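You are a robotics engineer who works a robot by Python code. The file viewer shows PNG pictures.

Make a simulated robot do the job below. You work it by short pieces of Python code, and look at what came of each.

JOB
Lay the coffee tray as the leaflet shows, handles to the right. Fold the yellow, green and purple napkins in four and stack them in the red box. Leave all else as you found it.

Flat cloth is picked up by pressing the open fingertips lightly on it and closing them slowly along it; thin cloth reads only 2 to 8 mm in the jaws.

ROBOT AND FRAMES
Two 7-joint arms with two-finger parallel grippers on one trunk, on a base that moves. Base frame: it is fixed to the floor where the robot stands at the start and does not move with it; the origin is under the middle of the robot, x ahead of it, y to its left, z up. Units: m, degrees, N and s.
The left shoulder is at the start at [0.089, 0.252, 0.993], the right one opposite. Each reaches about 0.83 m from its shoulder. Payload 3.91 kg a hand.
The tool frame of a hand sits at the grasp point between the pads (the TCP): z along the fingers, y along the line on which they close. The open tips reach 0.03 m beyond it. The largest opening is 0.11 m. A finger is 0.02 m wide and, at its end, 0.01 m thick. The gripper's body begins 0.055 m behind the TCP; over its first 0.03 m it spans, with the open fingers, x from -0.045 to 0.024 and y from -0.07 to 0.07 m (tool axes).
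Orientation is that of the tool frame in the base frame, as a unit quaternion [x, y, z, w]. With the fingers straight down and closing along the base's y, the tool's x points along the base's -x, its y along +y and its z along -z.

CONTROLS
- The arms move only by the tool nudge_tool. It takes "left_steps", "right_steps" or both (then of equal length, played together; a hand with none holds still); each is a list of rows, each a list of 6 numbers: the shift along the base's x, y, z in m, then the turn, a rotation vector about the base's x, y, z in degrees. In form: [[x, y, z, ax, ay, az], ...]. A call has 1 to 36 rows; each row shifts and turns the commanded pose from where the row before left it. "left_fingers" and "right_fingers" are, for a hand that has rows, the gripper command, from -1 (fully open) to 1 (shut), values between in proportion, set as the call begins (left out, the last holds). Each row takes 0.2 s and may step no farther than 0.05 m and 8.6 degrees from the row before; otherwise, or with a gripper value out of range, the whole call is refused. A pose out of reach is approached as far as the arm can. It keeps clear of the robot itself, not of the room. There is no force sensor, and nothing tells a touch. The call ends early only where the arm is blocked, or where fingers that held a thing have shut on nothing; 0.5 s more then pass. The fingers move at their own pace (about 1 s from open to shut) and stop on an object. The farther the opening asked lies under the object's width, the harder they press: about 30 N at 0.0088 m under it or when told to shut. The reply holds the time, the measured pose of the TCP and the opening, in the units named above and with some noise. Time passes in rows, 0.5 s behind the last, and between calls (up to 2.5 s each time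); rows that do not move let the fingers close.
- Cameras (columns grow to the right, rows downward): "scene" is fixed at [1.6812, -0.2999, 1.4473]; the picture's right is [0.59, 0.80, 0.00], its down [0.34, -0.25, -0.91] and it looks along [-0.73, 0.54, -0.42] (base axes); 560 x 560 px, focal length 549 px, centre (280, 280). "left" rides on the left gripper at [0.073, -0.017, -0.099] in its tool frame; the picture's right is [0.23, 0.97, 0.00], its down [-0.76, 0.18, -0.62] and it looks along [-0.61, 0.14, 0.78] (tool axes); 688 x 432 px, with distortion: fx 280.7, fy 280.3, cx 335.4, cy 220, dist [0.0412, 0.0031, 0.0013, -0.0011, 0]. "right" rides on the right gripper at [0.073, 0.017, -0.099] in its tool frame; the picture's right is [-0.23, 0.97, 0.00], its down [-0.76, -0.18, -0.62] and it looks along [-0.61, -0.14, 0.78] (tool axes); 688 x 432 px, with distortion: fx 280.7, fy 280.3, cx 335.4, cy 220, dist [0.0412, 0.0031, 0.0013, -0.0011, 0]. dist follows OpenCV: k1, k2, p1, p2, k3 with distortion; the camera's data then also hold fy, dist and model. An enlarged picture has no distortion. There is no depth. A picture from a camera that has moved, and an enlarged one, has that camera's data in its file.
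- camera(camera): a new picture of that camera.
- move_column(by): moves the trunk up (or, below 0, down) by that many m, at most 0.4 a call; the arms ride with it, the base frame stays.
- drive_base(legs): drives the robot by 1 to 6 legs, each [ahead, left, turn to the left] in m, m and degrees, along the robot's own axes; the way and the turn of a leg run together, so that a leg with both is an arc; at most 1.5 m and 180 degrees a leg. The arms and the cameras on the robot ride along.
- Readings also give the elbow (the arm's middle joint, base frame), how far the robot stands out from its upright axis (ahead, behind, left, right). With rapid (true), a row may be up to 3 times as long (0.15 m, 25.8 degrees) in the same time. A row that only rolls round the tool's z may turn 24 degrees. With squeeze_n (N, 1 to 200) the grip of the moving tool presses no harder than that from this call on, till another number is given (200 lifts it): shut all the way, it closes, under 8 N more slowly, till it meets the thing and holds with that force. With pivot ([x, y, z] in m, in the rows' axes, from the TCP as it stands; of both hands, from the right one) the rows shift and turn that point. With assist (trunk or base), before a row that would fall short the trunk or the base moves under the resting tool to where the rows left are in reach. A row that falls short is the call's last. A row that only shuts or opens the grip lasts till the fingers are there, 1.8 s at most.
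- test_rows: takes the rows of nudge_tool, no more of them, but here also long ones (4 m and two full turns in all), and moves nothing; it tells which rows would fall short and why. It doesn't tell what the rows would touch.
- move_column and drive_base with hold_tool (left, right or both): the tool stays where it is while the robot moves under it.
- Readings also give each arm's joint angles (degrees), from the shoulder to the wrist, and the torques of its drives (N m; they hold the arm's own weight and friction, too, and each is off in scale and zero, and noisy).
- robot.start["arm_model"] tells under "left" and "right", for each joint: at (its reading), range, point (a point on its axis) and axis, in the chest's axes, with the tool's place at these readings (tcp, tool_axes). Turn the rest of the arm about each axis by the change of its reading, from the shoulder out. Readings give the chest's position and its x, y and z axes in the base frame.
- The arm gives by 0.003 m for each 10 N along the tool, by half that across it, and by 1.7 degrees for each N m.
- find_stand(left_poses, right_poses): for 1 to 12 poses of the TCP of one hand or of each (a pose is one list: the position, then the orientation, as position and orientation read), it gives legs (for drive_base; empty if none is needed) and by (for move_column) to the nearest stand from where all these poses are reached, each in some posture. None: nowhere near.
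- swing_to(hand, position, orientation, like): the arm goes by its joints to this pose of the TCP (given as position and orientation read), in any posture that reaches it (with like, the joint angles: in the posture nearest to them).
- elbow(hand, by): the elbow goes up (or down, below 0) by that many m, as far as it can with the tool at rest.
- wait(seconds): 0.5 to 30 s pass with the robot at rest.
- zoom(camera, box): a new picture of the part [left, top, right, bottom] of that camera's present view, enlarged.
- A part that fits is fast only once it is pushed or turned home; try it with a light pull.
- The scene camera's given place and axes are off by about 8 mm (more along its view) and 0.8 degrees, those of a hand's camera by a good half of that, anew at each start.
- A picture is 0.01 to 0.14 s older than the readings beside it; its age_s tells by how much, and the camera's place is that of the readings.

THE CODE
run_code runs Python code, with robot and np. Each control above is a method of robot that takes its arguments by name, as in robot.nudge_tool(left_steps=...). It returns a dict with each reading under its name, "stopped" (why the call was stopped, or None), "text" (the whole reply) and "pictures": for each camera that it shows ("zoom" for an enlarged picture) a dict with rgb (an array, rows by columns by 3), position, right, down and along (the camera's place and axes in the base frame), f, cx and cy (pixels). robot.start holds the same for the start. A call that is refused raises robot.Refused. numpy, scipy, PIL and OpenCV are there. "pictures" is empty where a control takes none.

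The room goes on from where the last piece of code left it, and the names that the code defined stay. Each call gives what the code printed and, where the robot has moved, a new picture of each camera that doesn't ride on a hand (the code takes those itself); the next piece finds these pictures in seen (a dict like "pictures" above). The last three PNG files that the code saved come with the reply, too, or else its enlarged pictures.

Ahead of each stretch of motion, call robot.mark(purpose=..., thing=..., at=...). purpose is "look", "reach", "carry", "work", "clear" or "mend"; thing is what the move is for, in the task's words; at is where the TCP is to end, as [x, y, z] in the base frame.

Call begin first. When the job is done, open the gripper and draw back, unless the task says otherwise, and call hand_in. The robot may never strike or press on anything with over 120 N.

Request:
begin()

```text
The code runs in /workdir/runs/start0.
time_s: 0.0
left_position: [0.4145, 0.4458, 0.9434]
left_orientation: [0.001, 1.0, 0.001, -0.003]
left_finger_gap: 0.1101
left_joint angles: [28.4, 108.5, 20.2, 112.7, 111.7, -93.9, 27.8]
left_joint torques: [7.5, 11.84, 5.5, -1.45, -0.13, 0.04, -0.08]
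left_elbow: [0.133, 0.564, 1.1041]
right_position: [0.2964, 0.0284, 1.0213]
right_orientation: [-0.003, 1.0, 0.004, 0.001]
right_finger_gap: 0.1101
right_joint angles: [147.5, 4.8, -67.0, 111.5, -60.6, 103.1, -65.6]
right_joint torques: [15.32, 3.36, 7.28, -3.89, 0.16, -0.01, -0.08]
right_elbow: [0.3959, -0.2521, 1.1259]
trunk travel left (down, up): [-0.252, 0.263]
robot x, y, heading: [-0.0009, 0.0017, 0.2]
stands out: [0.47, 0.32, 0.64, 0.33]
chest position: [0.0731, 0.0, 1.0047]
chest axes: [[0.8078, 0.0, -0.5894], [0.0, 1.0, 0.0], [0.5894, 0.0, 0.8078]]
at 0 s; pictures: scene
```

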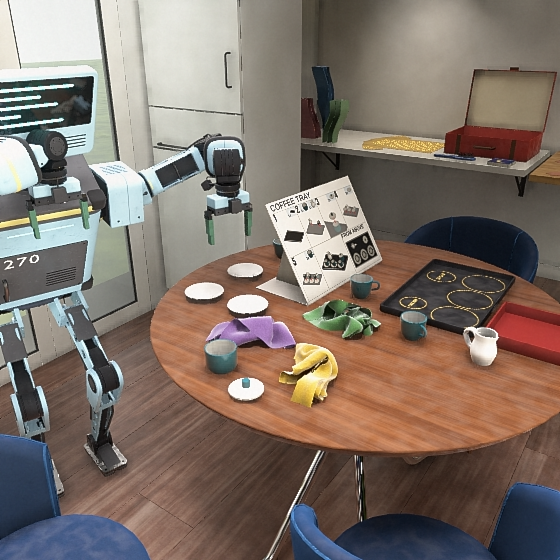

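```python
from PIL import Image
def save(p,name):
    Image.fromarray(p['rgb']).save(name)
r=robot.zoom(camera='scene',box=[255,170,395,310]); save(r['pictures']['zoom'],'z1.png')
print(r['pictures']['zoom']['rgb'].shape, r['pictures']['zoom'].keys())
r=robot.zoom(camera='scene',box=[150,230,370,450]); save(r['pictures']['zoom'],'z2.png')
r=robot.zoom(camera='scene',box=[340,210,560,430]); save(r['pictures']['zoom'],'z3.png')
print(robot.start.keys())
print(robot.start['arm_model'])
```

```text
(560, 560, 3) dict_keys(['position', 'right', 'down', 'along', 'f', 'cx', 'cy', 'age_s', 'rgb'])
dict_keys(['stopped', 'text', 'time_s', 'left_position', 'left_orientation', 'left_finger_gap', 'left_joint angles', 'left_joint torques', 'left_elbow', 'right_position', 'right_orientation', 'right_finger_gap', 'right_joint angles', 'right_joint torques', 'right_elbow', 'trunk travel left (down, up)', 'robot x, y, heading', 'stands out', 'chest position', 'chest axes', 'pictures', 'arm_model'])
{'left': {'at': [28.38, 108.51, 20.17, 112.73, 111.7, -93.91, 27.83], 'range': [[-66.0, 170.0], [-23.0, 147.0], [-147.0, 147.0], [2.0, 144.0], [-164.0, 164.0], [-115.0, 115.0], [-172.0, 172.0]], 'point': [[0.02, 0.182, 0.0], [0.02, 0.252, 0.0], [0.0049, 0.3467, 0.0279], [-0.0101, 0.5643, 0.115], [0.06, 0.5433, 0.1871], [0.2014, 0.4457, 0.306], [0.2334, 0.4458, 0.2613]], 'axis': [[0.0, -1.0, 0.0], [0.8798, 0.0, 0.4754], [0.1509, -0.9483, -0.2793], [0.7264, 0.298, -0.6192], [-0.6767, 0.4673, -0.569], [-0.3799, -0.8836, -0.2739], [-0.5831, -0.0011, 0.8124]], 'slides': [False, False, False, False, False, False, False], 'tcp': [0.3122, 0.4459, 0.1516], 'tool_axes': [[-0.8124, 0.0016, -0.5831], [0.0006, 1.0, 0.0018], [0.5831, 0.0011, -0.8124]]}, 'right': {'at': [147.53, 4.75, -66.99, 111.5, -60.59,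 103.07, -65.6], 'range': [[-66.0, 170.0], [-23.0, 147.0], [-147.0, 147.0], [2.0, 144.0], [-164.0, 164.0], [-115.0, 115.0], [-172.0, 172.0]], 'point': [[0.02, -0.182, 0.0], [0.02, -0.252, 0.0], [0.0734, -0.2603, 0.0839], [0.1894, -0.2521, 0.288], [0.1555, -0.1574, 0.3093], [0.0583, 0.0272, 0.2982], [0.0909, 0.0276, 0.2539]], 'axis': [[0.0, -1.0, 0.0], [0.8437, 0.0, -0.5369], [0.535, -0.0829, 0.8408], [-0.7939, -0.3896, 0.4668], [-0.4649, 0.8838, -0.053], [-0.7313, -0.4171, -0.5397], [0.5913, 0.0067, -0.8064]], 'slides': [False, False, False, False, False, False, False], 'tcp': [0.1707, 0.0285, 0.145], 'tool_axes': [[-0.8064, -0.0044, -0.5914], [-0.0075, 1.0, 0.0028], [0.5913, 0.0067, -0.8064]]}}
at 0 s; pictures: z1.png, z2.png, z3.png
```

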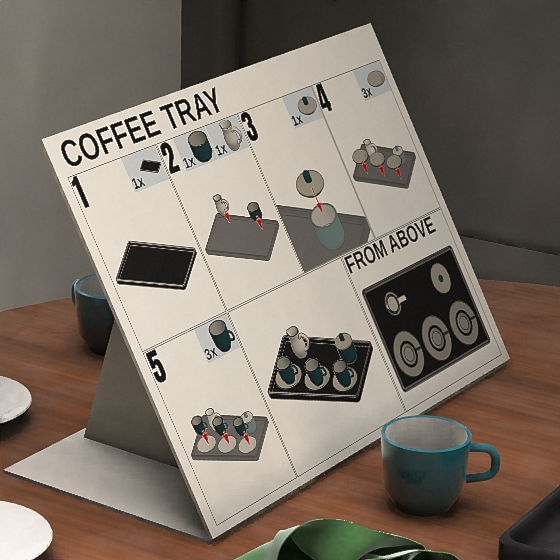

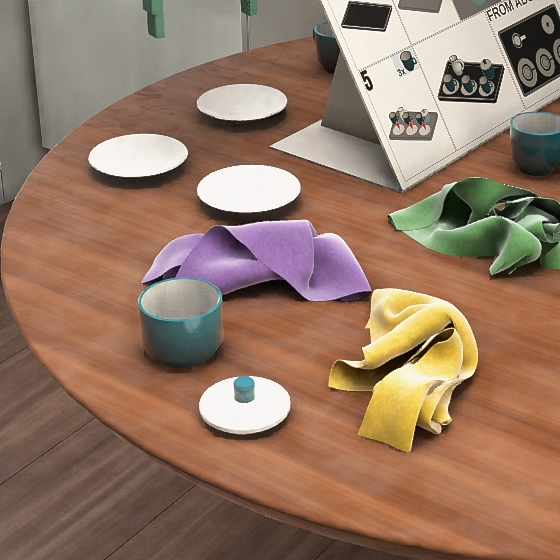

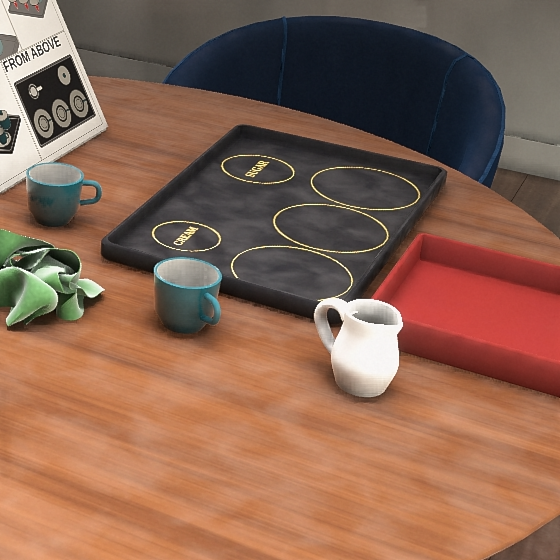

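```python
r=robot.zoom(camera='scene',box=[335,215,390,280]); save(r['pictures']['zoom'],'z1.png')
r=robot.camera(camera='left'); save(r['pictures']['left'],'l.png'); L0=r['pictures']['left']
r=robot.camera(camera='right'); save(r['pictures']['right'],'r.png'); R0=r['pictures']['right']
for p in (L0,R0, robot.start['pictures']['scene']):
    print({k:v for k,v in p.items() if k!='rgb'})
```

```text
{'position': array([0.3417, 0.429 , 1.0426]), 'right': array([-0.2267,  0.974 ,  0.002 ]), 'down': array([0.7661, 0.177 , 0.6179]), 'along': array([ 0.6014,  0.1416, -0.7863]), 'f': 280.7, 'cx': 335.4, 'cy': 220.0, 'fy': 280.3, 'dist': array([ 0.0412,  0.0031,  0.0013, -0.0011,  0.    ]), 'model': 'radial', 'age_s': 0.022}
{'position': array([0.2221, 0.0446, 1.1198]), 'right': array([0.2219, 0.975 , 0.0065]), 'down': array([ 0.7607, -0.1772,  0.6244]), 'along': array([ 0.61  , -0.1336, -0.7811]), 'f': 280.7, 'cx': 335.4, 'cy': 220.0, 'fy': 280.3, 'dist': array([ 0.0412,  0.0031,  0.0013, -0.0011,  0.    ]), 'model': 'radial', 'age_s': 0.027}
{'position': array([ 1.6812, -0.2999,  1.4473]), 'right': array([0.5947, 0.804 , 0.    ]), 'down': array([ 0.3368, -0.2492, -0.908 ]), 'along': array([-0.73 ,  0.54 , -0.419]), 'f': 549.2, 'cx': 280.0, 'cy': 280.0, 'age_s': 0.107}
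at 0 s; pictures: z1.png, l.png, r.png
```

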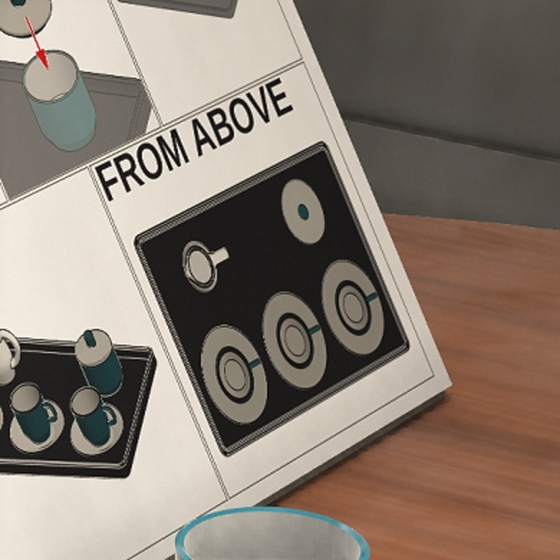

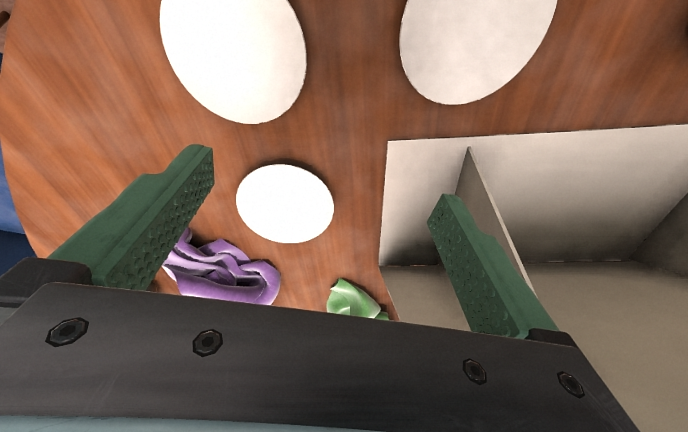

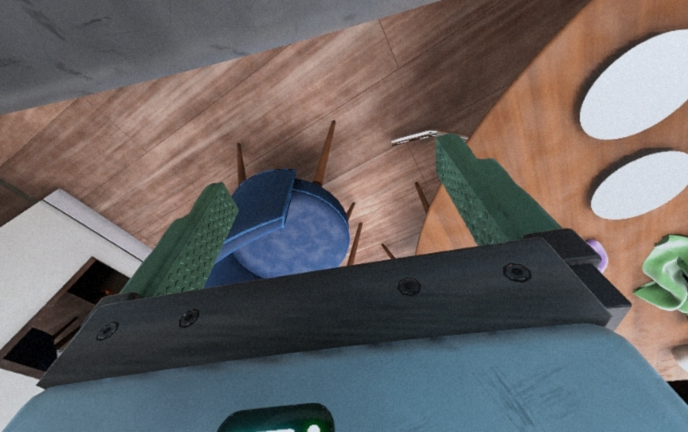

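```python
import cv2
from scipy.spatial.transform import Rotation as Rot
def ray(p,u,v):
    fx=p['f']; fy=p.get('fy',fx)
    if 'dist' in p and p['dist'] is not None:
        K=np.array([[fx,0,p['cx']],[0,fy,p['cy']],[0,0,1]])
        xy=cv2.undistortPoints(np.array([[[u,v]]],float),K,np.array(p['dist']))[0,0]
    else:
        xy=np.array([(u-p['cx'])/fx,(v-p['cy'])/fy])
    d=np.array(p['along'])+xy[0]*np.array(p['right'])+xy[1]*np.array(p['down'])
    return np.array(p['position']),d/np.linalg.norm(d)
def onz(p,u,v,z):
    o,d=ray(p,u,v); return o+d*(z-o[2])/d[2]
def proj(p,P):
    P=np.atleast_2d(np.array(P,float))-np.array(p['position'])
    c=np.stack([P@np.array(p['right']),P@np.array(p['down']),P@np.array(p['along'])],1)
    x=c[:,0]/c[:,2]; y=c[:,1]/c[:,2]
    if 'dist' in p and p['dist'] is not None:
        k1,k2,p1,p2,k3=p['dist']; r2=x*x+y*y
        f=1+k1*r2+k2*r2**2+k3*r2**3
        x,y=x*f+2*p1*x*y+p2*(r2+2*x*x), y*f+p1*(r2+2*y*y)+2*p2*x*y
    uv=np.stack([p['cx']+p['f']*x,p['cy']+p.get('fy',p['f'])*y],1)
    uv[c[:,2]<=0.01]=-1e4
    return uv
def tri(*obs):
    A=np.zeros((3,3));b=np.zeros(3);rs=[]
    for p,u,v in obs:
        o,d=ray(p,u,v);M=np.eye(3)-np.outer(d,d);A+=M;b+=M@o;rs.append((o,M))
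    X=np.linalg.solve(A,b)
    return X,[float(np.linalg.norm(M@(X-o))) for o,M in rs]
S0=robot.start['pictures']['scene']
Z2=robot.zoom(camera='scene',box=[150,230,370,450])['pictures']['zoom']
print(tri((Z2,248,188),(L0,285,203)))
print(tri((Z2,271,146),(L0,388,141)))
print(tri((Z2,402,191),(L0,379,266)))
print(tri((Z2,248,188),(L0,285,203),(R0,645,183)))
```

```text
(array([0.55121892, 0.4186396 , 0.75720891]), [0.005512979687270782, 0.005512979687271186])
(array([0.45157708, 0.51854005, 0.74076718]), [0.0035307245286310225, 0.0035307245286312267])
(array([0.63978195, 0.56724367, 0.7470073 ]), [0.0005327150792831007, 0.0005327150792834274])
(array([0.54325949, 0.42401635, 0.75859579]), [0.006498715421275494, 0.010405439577003323, 0.009444837045841705])
at 0 s; pictures: 008_zoom.png
```

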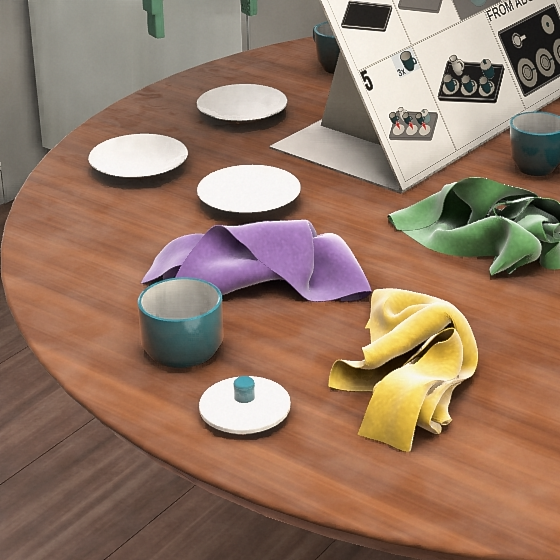

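```python
def topview(pics,x0,x1,y0,y1,z,res=0.0015,grid=0.1,name=None):
    # image up=+x, left=+y
    H=int((x1-x0)/res);W=int((y1-y0)/res)
    xs=x1-(np.arange(H)+.5)*res; ys=y1-(np.arange(W)+.5)*res
    X,Y=np.meshgrid(xs,ys,indexing='ij')
    P=np.stack([X.ravel(),Y.ravel(),np.full(X.size,z)],1)
    out=np.zeros((H,W,3),np.uint8)
    for p in pics:
        uv=proj(p,P).astype(np.float32).reshape(H,W,2)
        h,w=p['rgb'].shape[:2]
        m=(uv[...,0]>=0)&(uv[...,0]<=w-1)&(uv[...,1]>=0)&(uv[...,1]<=h-1)
        im=cv2.remap(np.ascontiguousarray(p['rgb']),uv[...,0],uv[...,1],cv2.INTER_LINEAR)
        out[m]=im[m]
    if grid:
        o=out.copy()
        for x in np.arange(np.ceil(x0/grid)*grid,x1,grid):
            r=int((x1-x)/res); cv2.line(o,(0,r),(W,r),(255,255,255),1)
        for y in np.arange(np.ceil(y0/grid)*grid,y1,grid):
            c=int((y1-y)/res); cv2.line(o,(c,0),(c,H),(255,255,255),1)
        out=cv2.addWeighted(o,.35,out,.65,0)
        for x in np.arange(np.ceil(x0/grid)*grid,x1,grid):
            r=int((x1-x)/res); cv2.putText(out,'x%.2f'%x,(2,r-2),0,.4,(0,255,255),1)
        for y in np.arange(np.ceil(y0/grid)*grid,y1,grid):
            c=int((y1-y)/res); cv2.putText(out,'y%.2f'%y,(c+2,12),0,.4,(0,255,255),1)
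    if name: Image.fromarray(out).save(name)
    return out
def tiles(u0=140,v0=220,u1=560,v1=500,s=140):
    ps=[]
    for u in range(u0,u1,s):
        for v in range(v0,v1,s):
            ps.append(robot.zoom(camera='scene',box=[max(0,u-2),v-2,min(560,u+s+2),min(560,v+s+2)])['pictures']['zoom'])
    return ps
T0=tiles()
ZT=0.745
topview([S0]+T0,0.1,1.6,-0.15,1.4,ZT,name='top.png');
```

```text
at 0 s; pictures: top.png
```

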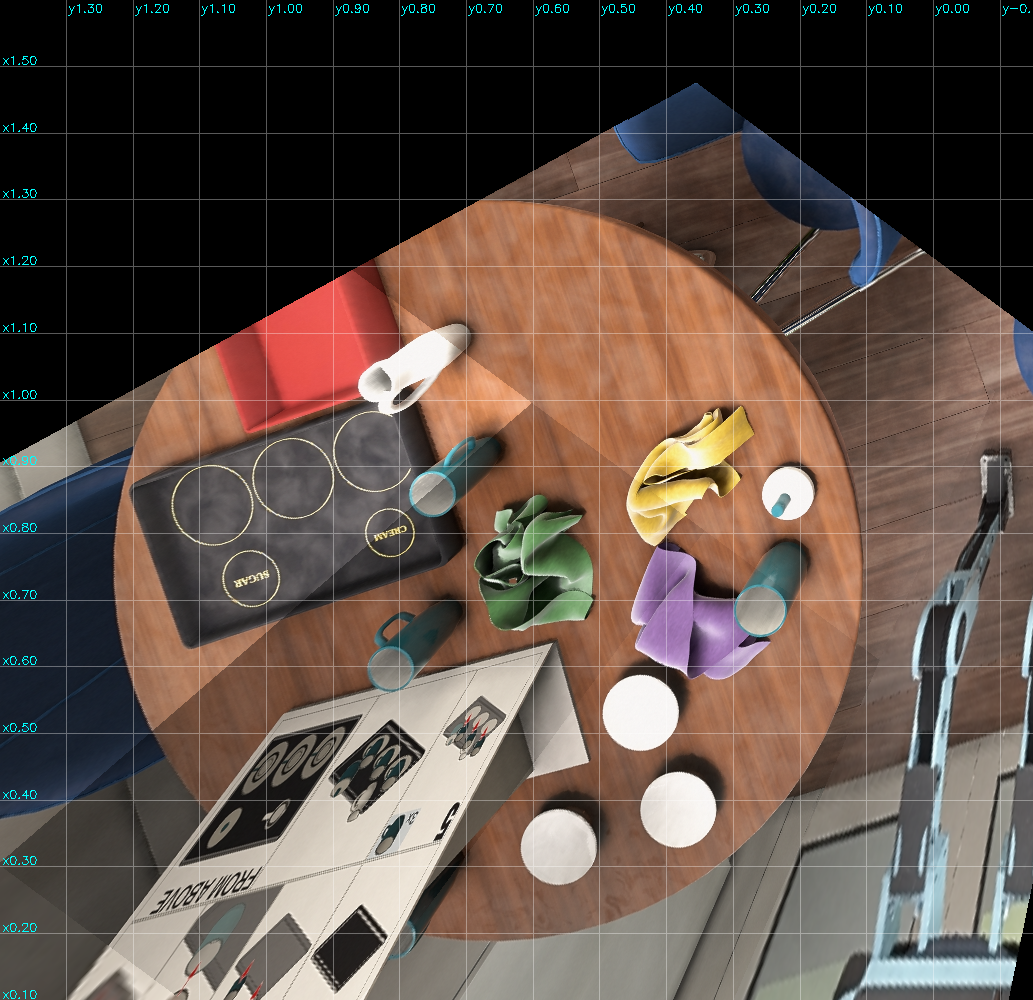

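```python
im=cv2.resize(S0['rgb'],None,fx=2,fy=2,interpolation=cv2.INTER_CUBIC); Image.fromarray(im).save('s.png')
topview([S0],-0.8,1.8,-0.8,2.4,0.0,res=0.003,grid=0.2,name='floor.png');
r=robot.zoom(camera='scene',box=[0,230,280,510]); save(r['pictures']['zoom'],'z1.png')
for nm,u,v,z in [('chairL top',0,437,.78),('chairL top2',47,445,.78),('chairL seat',60,540,.47),('chairR topL',293,507,.78),('chairR topR',512,485,.78),('chairR seat',420,540,.47),('chair far',407,238,.78),('chair far',470,217,.78),('chair far',538,250,.78),('foot',108,462,0)]:
    print(nm,onz(S0,u,v,z).round(2))
```

```text
chairL top [ 0.76 -0.24  0.78]
chairL top2 [ 0.83 -0.18  0.78]
chairL seat [ 0.75 -0.18  0.47]
chairR topL [1.2  0.08 0.78]
chairR topR [1.37 0.39 0.78]
chairR seat [1.2  0.42 0.47]
chair far [0.5  1.12 0.78]
chair far [0.49 1.49 0.78]
chair far [0.83 1.38 0.78]
foot [0.06 0.11 0.  ]
at 0 s; pictures: s.png, floor.png, z1.png
```

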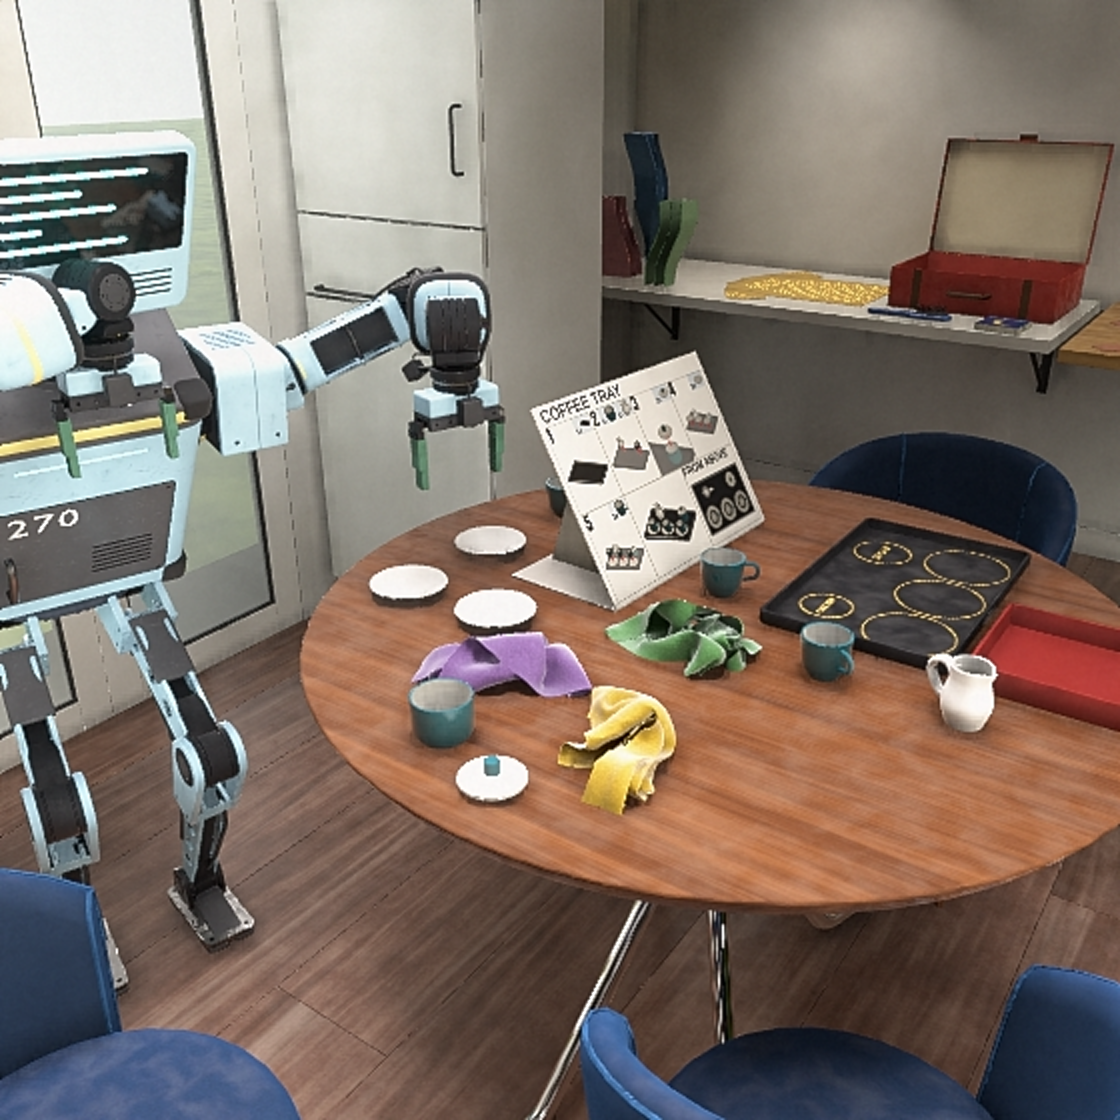

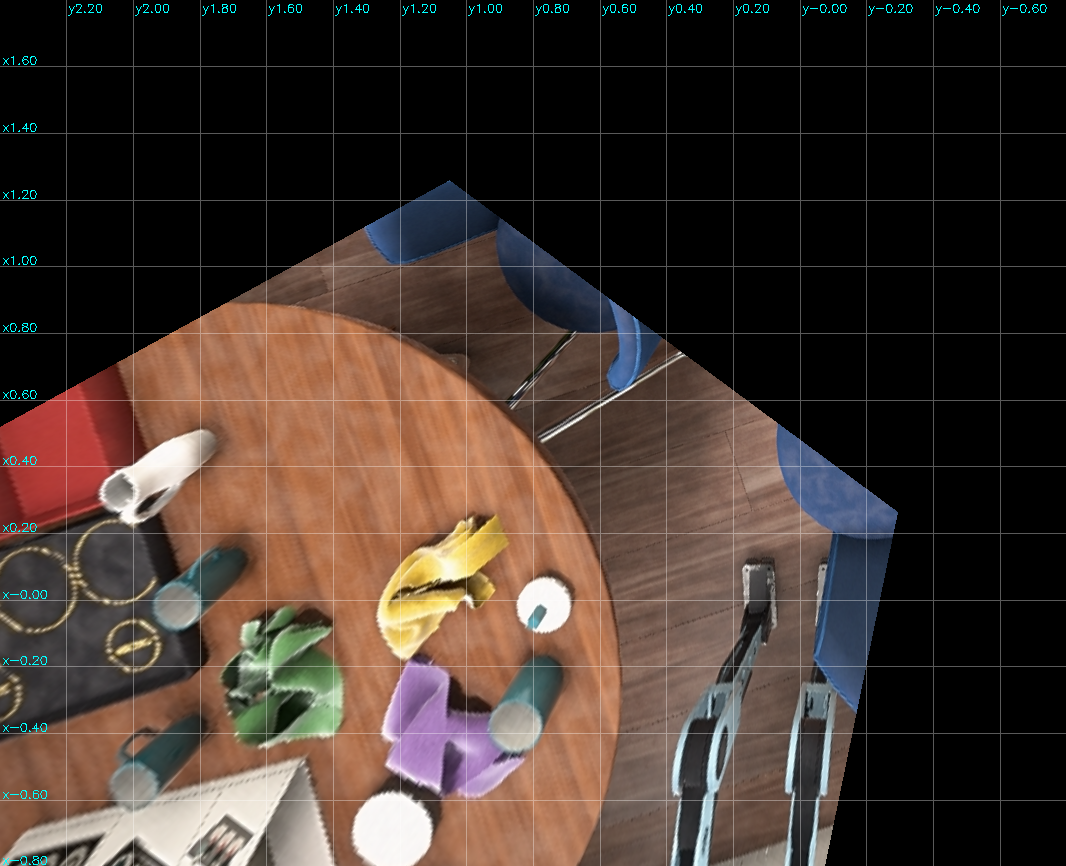

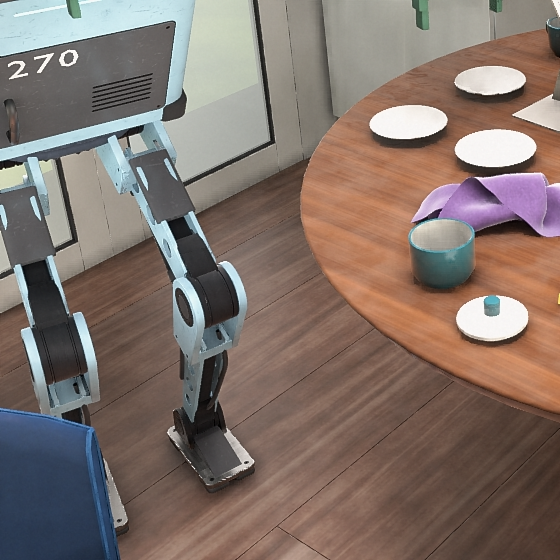

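```python
def quat(yaw,tilt=0,roll=0):
    # yaw: heading of approach (deg), tilt: fingers lean forward along the heading
    R0_=np.array([[-1,0,0],[0,1,0],[0,0,-1.]])
    R=Rot.from_euler('z',yaw,degrees=True)*Rot.from_euler('y',-tilt,degrees=True)*Rot.from_matrix(R0_)*Rot.from_euler('z',roll,degrees=True)
    return R
def pose(p,R): return [float(a) for a in p]+[float(a) for a in R.as_quat()]
pts={'sugar':(0.745,1.01,0.80),'cream':(0.81,0.81,0.80),'s1':(0.93,0.83,0.80),'s3':(0.85,1.07,0.80),'box':(1.1,0.92,0.80),'jug':(1.09,0.72,0.80)}
for k,p in pts.items():
    for tilt in (0,45):
        for hand in ('left','right'):
            r=robot.find_stand(**{hand+'_poses':[pose(p,quat(60,tilt))]})
            print(k,tilt,hand,r['text'].replace('\n',' | ')[:200])
# saucer
g=L0['rgb'].astype(int)
m=((g.min(2)>200)).astype(np.uint8)
n,lab=cv2.connectedComponents(m)
c=max(cv2.findContours((lab==lab[203,285]).astype(np.uint8),cv2.RETR_EXTERNAL,cv2.CHAIN_APPROX_NONE)[0],key=len)[:,0]
def circ(P):
    P=np.array(P)[:,:2]; A=np.c_[2*P,np.ones(len(P))]; s=np.linalg.lstsq(A,(P**2).sum(1),rcond=None)[0]
    r=np.sqrt(s[2]+s[0]**2+s[1]**2); return s[:2],r,np.std(np.linalg.norm(P-s[:2],axis=1))
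for z in (0.755,0.76,0.765):
    print(z,circ([onz(L0,u,v,z) for u,v in c]))
r=robot.zoom(camera='scene',box=[180,255,275,350]); save(r['pictures']['zoom'],'z1.png');Za=r['pictures']['zoom']
```

```text
sugar 0 left legs: [[0.075, 0.675, 0.0], [0.0, 0.0, -30.0]] | by: 0.1
sugar 0 right legs: [[0.0, 0.9, 0.0], [0.0, 0.0, 60.0]] | by: 0.0
sugar 45 left legs: [[0.15, 0.45, 0.0]] | by: 0.1
sugar 45 right legs: [[0.0, 0.9, 0.0], [0.0, 0.0, 30.0]] | by: 0.0
cream 0 left legs: [[0.075, 0.6, 0.0], [0.0, 0.0, -30.0]] | by: 0.1
cream 0 right legs: [[0.0, 0.9, 0.0], [0.0, 0.0, 60.0]] | by: 0.0
cream 45 left legs: [[0.3, 0.075, 0.0]] | by: 0.0
cream 45 right legs: [[0.15, 0.225, 0.0], [0.0, 0.0, 90.0]] | by: 0.0
s1 0 left legs: None | by: None
s1 0 right legs: [[1.2, 1.2, 0.0], [0.0, 0.0, -60.0]] | by: 0.2
s1 45 left legs: None | by: None
s1 45 right legs: [[0.3, 0.15, 0.0], [0.0, 0.0, 90.0]] | by: 0.1
s3 0 left legs: [[0.075, 1.2, 0.0], [0.0, 0.0, -60.0]] | by: -0.1
s3 0 right legs: [[0.075, 1.2, 0.0], [0.0, 0.0, 60.0]] | by: 0.0
s3 45 left legs: [[0.075, 0.675, 0.0], [0.0, 0.0, -15.0]] | by: 0.0
s3 45 right legs: [[0.0, 0.9, 0.0], [0.0, 0.0, 60.0]] | by: -0.1
box 0 left legs: [[1.125, 1.2, 0.0], [0.0, 0.0, -90.0]] | by: 0.1
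box 0 right legs: [[1.125, 1.2, 0.0], [0.0, 0.0, -90.0]] | by: 0.1
box 45 left legs: [[1.125, 1.2, 0.0], [0.0, 0.0, -90.0]] | by: 0.1
box 45 right legs: [[1.2, 1.2, 0.0], [0.0, 0.0, -60.0]] | by: 0.2
jug 0 left legs: [[1.125, 1.2, 0.0], [0.0, 0.0, -90.0]] | by: 0.1
jug 0 right legs: [[1.2, 1.2, 0.0], [0.0, 0.0, -60.0]] | by: 0.2
jug 45 left legs: None | by: None
jug 45 right legs: [[1.2, 1.2, 0.0], [0.0, 0.0, -60.0]] | by: 0.2
0.755 (array([0.55639246, 0.41477997]), np.float64(0.05941245896171143), np.float64(0.00043975590367091724))
0.76 (array([0.55265998, 0.41502719]), np.float64(0.05837955807572396), np.float64(0.0004321106341356119))
0.765 (array([0.5489275 , 0.41527441]), np.float64(0.057346657189743966), np.float64(0.0004244653646003014))
at 0 s; pictures: scene, z1.png
```

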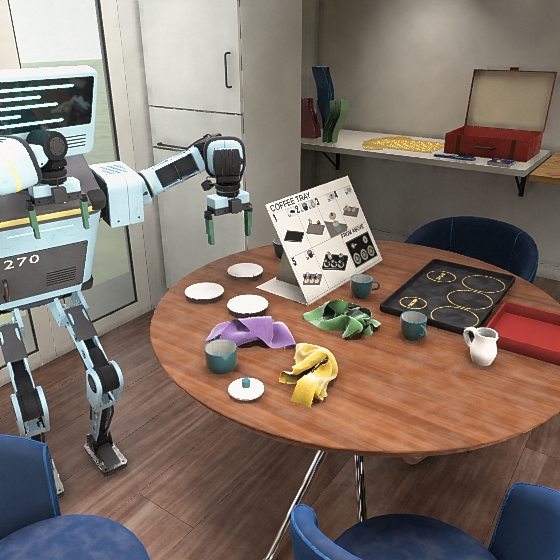

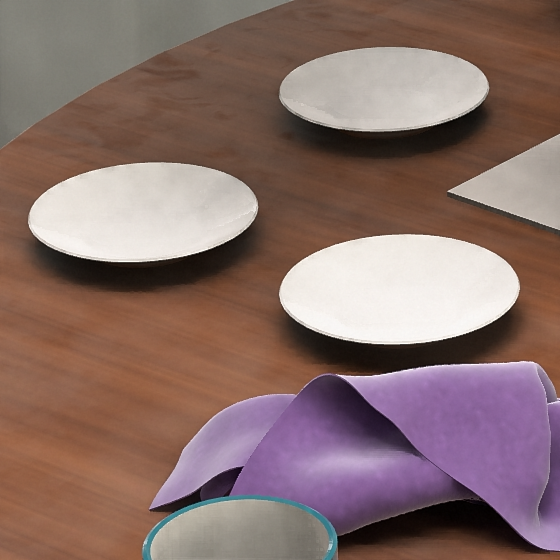

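```python
r=robot.zoom(camera='right',box=[200,100,460,300]); ZR=r['pictures']['zoom']; save(ZR,'z1.png'); print(ZR['rgb'].shape)
r=robot.zoom(camera='scene',box=[0,50,280,330]); ZB=r['pictures']['zoom']; save(ZB,'z2.png')
r=robot.zoom(camera='scene',box=[0,400,160,560]); ZC=r['pictures']['zoom']; save(ZC,'z3.png')
```

```text
(433, 688, 3)
at 0 s; pictures: z1.png, z2.png, z3.png
```

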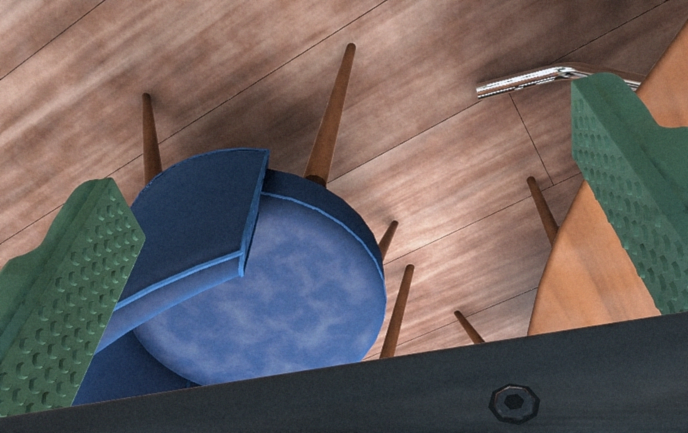

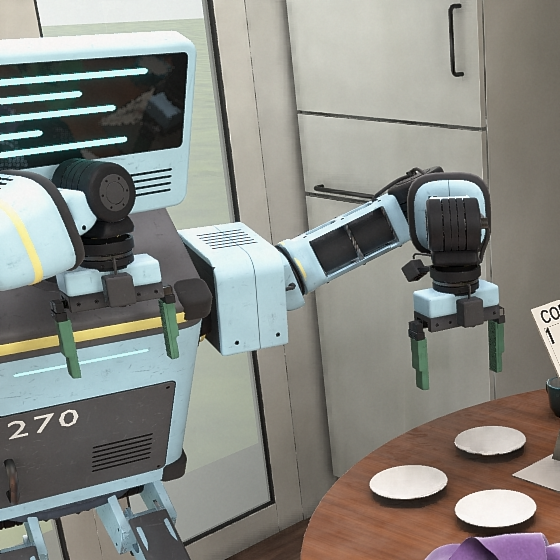

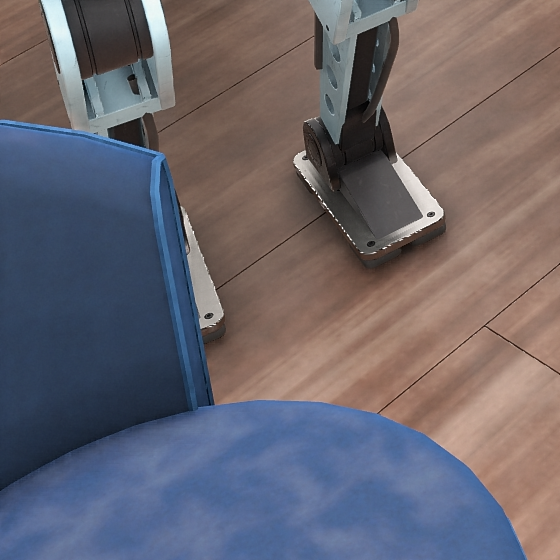

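```python
for nm,u,v in [('A leg1',351,45),('A leg2',146,95),('A leg3',410,266),('A leg4',395,222),('B leg',531,178),('B leg2',457,312),('table foot',478,92)]:
    print(nm,onz(ZR,u,v,0).round(3))
print('A back top corner',tri((ZR,245,254),(ZC,160,154)))
print('A back bottom',tri((ZR,262,194),(ZC,205,408)))
print('seat',circ([onz(ZR,u,v,0.47) for u,v in [(262,194),(330,216),(380,270),(385,310),(365,355),(135,335),(160,365),(200,385)]]))
def ony(p,u,v,y):
    o,d=ray(p,u,v); return o+d*(y-o[1])/d[1]
a=ony(ZB,12,505,0); print('handle bottom',a); 
for y in (0.16,0.18,0.2): print(y,ony(ZB,162,478,y).round(3),ony(ZB,200,320,y).round(3),ony(ZB,185,465,y).round(3))
print(ony(ZB,0,352,0.0), ony(ZB,0,515,0))
print('knee',ony(S0,122,382,0.17), 'feet',onz(ZC,445,228,0),onz(ZC,365,266,0),onz(ZC,225,335,0))
# table circle
e=[(150,330),(155,358),(175,387),(200,405),(250,430),(300,444),(350,451),(400,453),(450,450),(500,442),(155,308),(175,285),(200,268),(230,255),(260,246),(400,243),(545,290)]
print(circ([onz(S0,u,v,0.75) for u,v in e]))
print('fridge',onz(S0,168,289,0))
```

```text
A leg1 [ 0.604 -0.042  0.   ]
A leg2 [ 0.609 -0.449  0.   ]
A leg3 [ 1.145 -0.024  0.   ]
A leg4 [ 1.012 -0.036  0.   ]
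B leg [0.965 0.267 0.   ]
B leg2 [1.32  0.067 0.   ]
table foot [0.747 0.176 0.   ]
A back top corner (array([ 0.59437262, -0.15361479,  0.59975386]), [0.004643908637288923, 0.004643908637289003])
A back bottom (array([ 0.63155394, -0.16718811,  0.41834567]), [0.005409451853538951, 0.005409451853538875])
seat (array([ 0.78197719, -0.23224095]), np.float64(0.19635778350107855), np.float64(0.0031719765680601002))
handle bottom [-0.68040657  0.          0.3836784 ]
0.16 [-0.086  0.16   0.631] [0.237 0.16  0.995] [0.061 0.16  0.711]
0.18 [-0.163  0.18   0.596] [0.174 0.18  0.975] [-0.01   0.18   0.679]
0.2 [-0.24  0.2   0.56] [0.111 0.2   0.955] [-0.08   0.2    0.647]
[-0.38784811  0.          0.80755146] [-9.11171401e-01 -5.55111512e-17  2.62600945e-01]
knee [0.17964365 0.17       0.395026  ] feet [0.12039255 0.16356243 0.        ] [0.12285745 0.07759206 0.        ] [ 0.13007998 -0.06423151  0.        ]
(array([0.75193718, 0.65797076]), np.float64(0.5558344916410047), np.float64(0.00533486869520606))
fridge [-1.14001424  0.9408334   0.        ]
at 0 s; pictures: none, as the robot has not moved
```

```python
r=robot.zoom(camera='scene',box=[380,140,560,320]); ZW=r['pictures']['zoom']; save(ZW,'z1.png')
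r=robot.zoom(camera='scene',box=[260,20,560,320]); ZW2=r['pictures']['zoom']; save(ZW2,'z2.png')
print('cabinet',onz(R0,62,190,0),onz(R0,140,270,0),onz(R0,30,203,0))
g=Za['rgb'].astype(int)
m=((g.min(2)>110)&(g.max(2)-g.min(2)<40)).astype(np.uint8)
n,lab=cv2.connectedComponents(m)
for (u,v) in [(400,290),(143,212),(384,88)]:
    c=max(cv2.findContours((lab==lab[v,u]).astype(np.uint8),cv2.RETR_EXTERNAL,cv2.CHAIN_APPROX_NONE)[0],key=len)[:,0]
    print(c.min(0),c.max(0),circ([onz(Za,a,b,0.768) for a,b in c]))
r=robot.zoom(camera='scene',box=[255,225,305,275]); save(r['pictures']['zoom'],'z3.png');Zk3=r['pictures']['zoom']
```

```text
cabinet [ 0.64717639 -1.3048004   0.        ] [ 1.20008096 -1.32379134  0.        ] [ 0.67745567 -1.49284877  0.        ]
[279 234] [519 344] (array([0.56858846, 0.41478932]), np.float64(0.054712223360535196), np.float64(0.00030578731285812435))
[ 28 162] [257 261] (array([0.42804426, 0.3601712 ]), np.float64(0.05449894994406669), np.float64(0.0003175702008492515))
[279  47] [488 131] (array([0.37395499, 0.53354741]), np.float64(0.05436285084794869), np.float64(0.00038159912165205685))
at 0 s; pictures: z1.png, z2.png, z3.png
```

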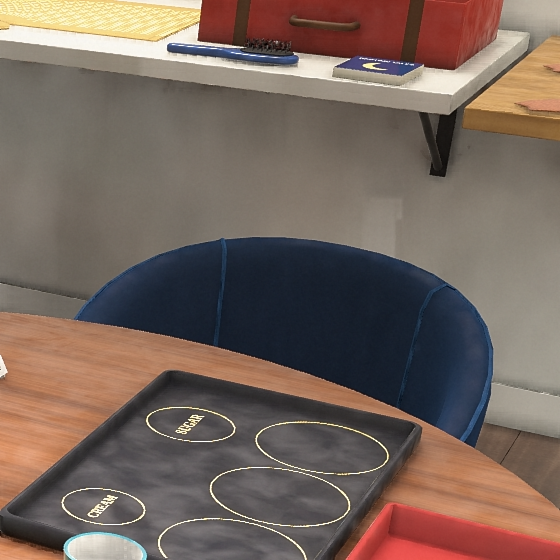

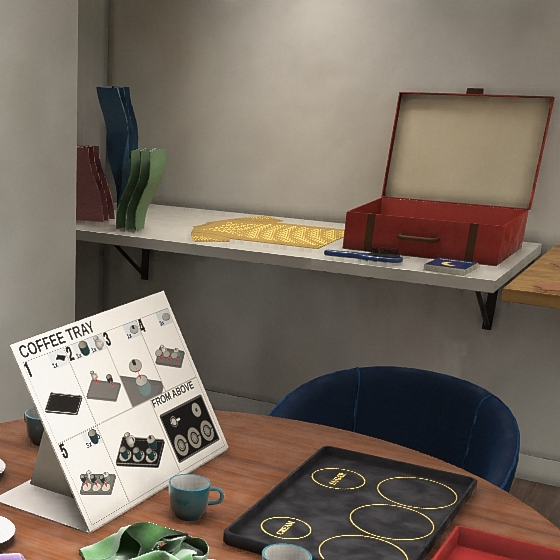

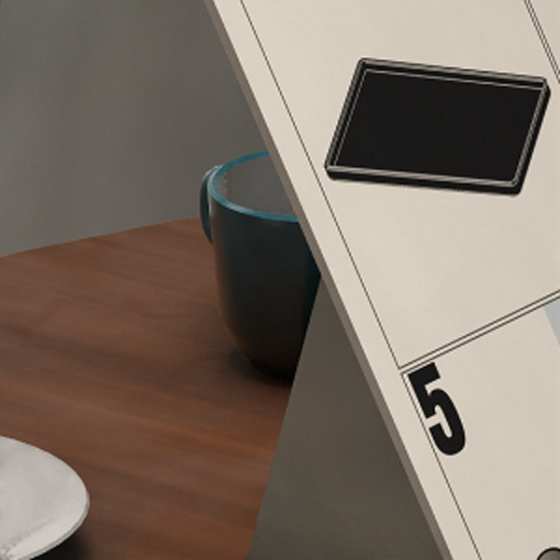

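```python
print('wall',onz(ZW,490,425,0),onz(ZW,558,438,0))
w=onz(ZW,520,431,0)
yw=w[1]
print('bracket top at wall',ony(ZW,455,112,yw),'shelf back corner',ony(ZW,529,33,yw))
zs=ony(ZW,529,33,yw)[2]
print('shelf front',onz(ZW,452,96,zs),onz(ZW2,78,232,zs),'wood',onz(ZW,464,110,zs))
for z in (0.66,0.70,0.74): print('chairC',z,[onz(ZW,u,v,z).round(2) for u,v in [(223,239),(330,243),(447,285),(490,340),(130,277)]])
def state(r):
    global ST
    ST=r; return r
ST=robot.start
def TR(h): return np.array(ST[h+'_position']),Rot.from_quat(ST[h+'_orientation'])
def fingerpts(h):
    p,R=TR(h); g=ST[h+'_finger_gap']/2
    return np.array([p+R.apply([sx*0.01,sy*(g+t),0.03]) for sy in(-1,1) for t in (0,0.01) for sx in (-1,1)])
def mark(p,P,col=(255,0,0),im=None,s=1):
    im=p['rgb'].copy() if im is None else im
    for u,v in proj(p,P):
        if abs(u)<5000 and abs(v)<5000: cv2.circle(im,(int(round(u*s)),int(round(v*s))),2,col,-1)
    return im
ZF=robot.zoom(camera='scene',box=[190,185,270,265])['pictures']['zoom']
Image.fromarray(mark(ZF,fingerpts('left'))).save('z1.png')
ZF2=robot.zoom(camera='scene',box=[20,175,100,255])['pictures']['zoom']
Image.fromarray(mark(ZF2,fingerpts('right'))).save('z2.png')
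Image.fromarray(np.vstack([mark(L0,fingerpts('left')),mark(R0,fingerpts('right'))])).save('z3.png')
print(proj(ZF,fingerpts('left')).round(1));print(proj(ZF2,fingerpts('right')).round(1))
print(proj(L0,fingerpts('left')).round(1));print(proj(R0,fingerpts('right')).round(1))
```

```text
wall [0.09429218 2.9161194  0.        ] [0.21071587 2.96691906 0.        ]
bracket top at wall [-0.11946471  2.9375109   0.60347964] shelf back corner [-2.34303673e-03  2.93751090e+00  7.79556750e-01]
shelf front [0.19372    2.35588619 0.77955675] [-1.02775231  1.87347018  0.77955675] wood [0.25755057 2.28533309 0.77955675]
chairC 0.66 [array([0.22, 1.75, 0.66]), array([0.33, 1.86, 0.66]), array([0.53, 1.83, 0.66]), array([0.68, 1.69, 0.66]), array([0.25, 1.51, 0.66])]
chairC 0.7 [array([0.3 , 1.65, 0.7 ]), array([0.4 , 1.75, 0.7 ]), array([0.59, 1.73, 0.7 ]), array([0.73, 1.59, 0.7 ]), array([0.32, 1.42, 0.7 ])]
chairC 0.74 [array([0.37, 1.54, 0.74]), array([0.46, 1.64, 0.74]), array([0.65, 1.62, 0.74]), array([0.78, 1.49, 0.74]), array([0.4 , 1.33, 0.74])]
[[142.1 384.4]
 [116.9 369.8]
 [119.8 389.8]
 [ 94.8 375.1]
 [377.  327.6]
 [350.6 314.1]
 [397.5 322.7]
 [371.  309.3]]
[[109.  400.9]
 [ 93.4 385.6]
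 [ 79.1 407. ]
 [ 63.7 391.6]
 [423.4 337.1]
 [405.2 323.1]
 [450.6 331.6]
 [432.2 317.7]]
[[226.5 174.6]
 [226.  138.2]
 [205.9 170.5]
 [203.5 133.2]
 [424.3 213.6]
 [440.4 184.3]
 [440.5 216.8]
 [457.8 188. ]]
[[246.1 213.9]
 [230.  184.8]
 [229.9 217.1]
 [212.6 188.3]
 [443.6 175.7]
 [444.  139.5]
 [464.  171.7]
 [466.4 134.6]]
at 0 s; pictures: z1.png, z2.png, z3.png
```

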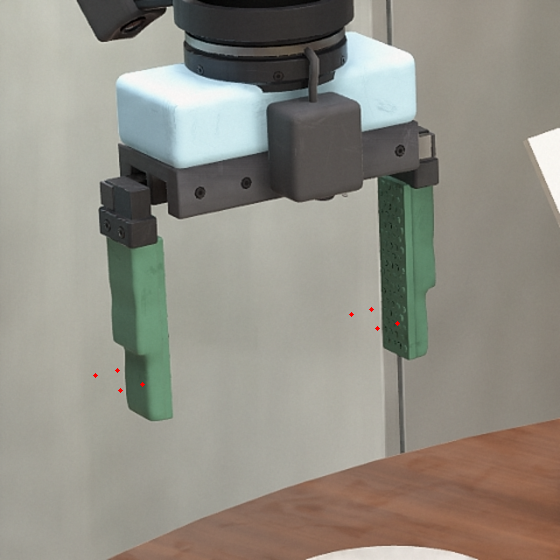

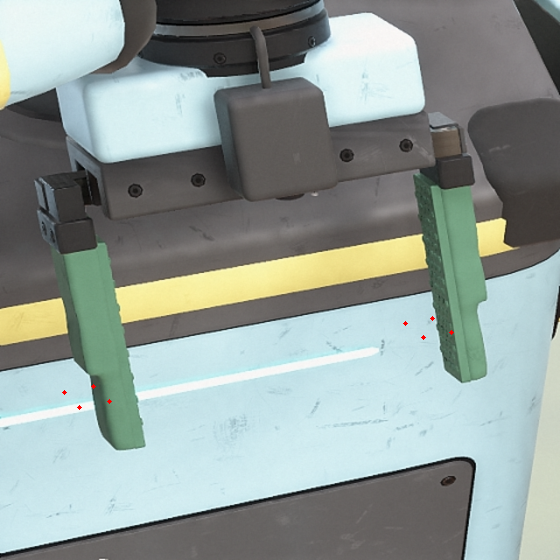

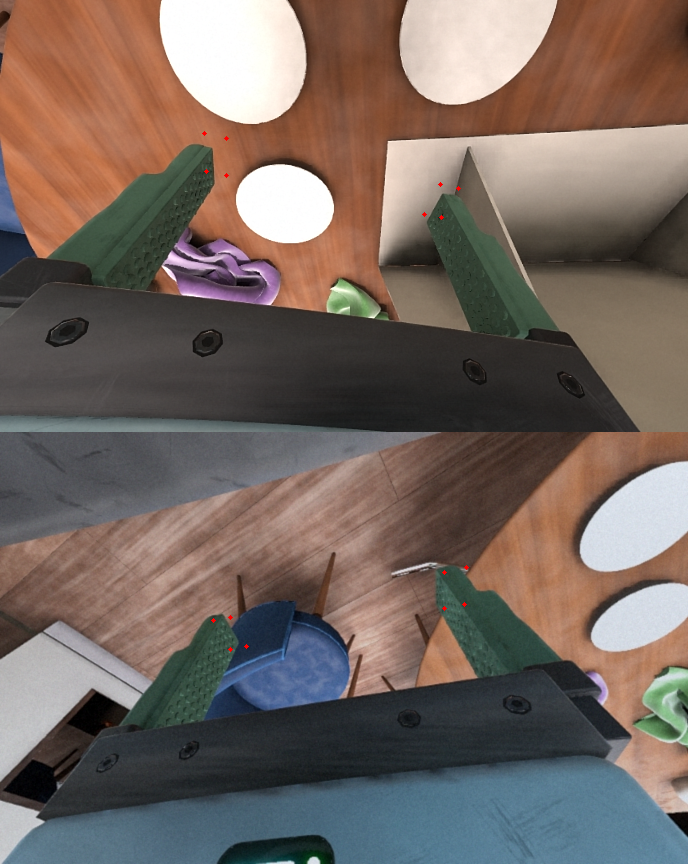

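```python
ZLa=robot.zoom(camera='left',box=[150,120,270,200])['pictures']['zoom']
ZLb=robot.zoom(camera='left',box=[385,165,505,245])['pictures']['zoom']
ZRa=robot.zoom(camera='right',box=[165,160,285,240])['pictures']['zoom']
ZRb=robot.zoom(camera='right',box=[395,115,515,195])['pictures']['zoom']
print(ZLa['rgb'].shape)
def gam(im,g=0.6): return (255*(im/255.)**g).astype(np.uint8)
Image.fromarray(gam(np.hstack([ZLa['rgb'],ZLb['rgb']]))).save('z1.png')
Image.fromarray(gam(np.hstack([ZRa['rgb'],ZRb['rgb']]))).save('z2.png')
print({k:v for k,v in ZLa.items() if k!='rgb'})
```

```text
(433, 688, 3)
{'position': array([0.3417, 0.429 , 1.0426]), 'right': array([-0.2267,  0.974 ,  0.002 ]), 'down': array([0.7661, 0.177 , 0.6179]), 'along': array([ 0.6014,  0.1416, -0.7863]), 'f': 1525.0, 'cx': 1013.8, 'cy': 540.5, 'age_s': 0.022}
at 0 s; pictures: z1.png, z2.png
```

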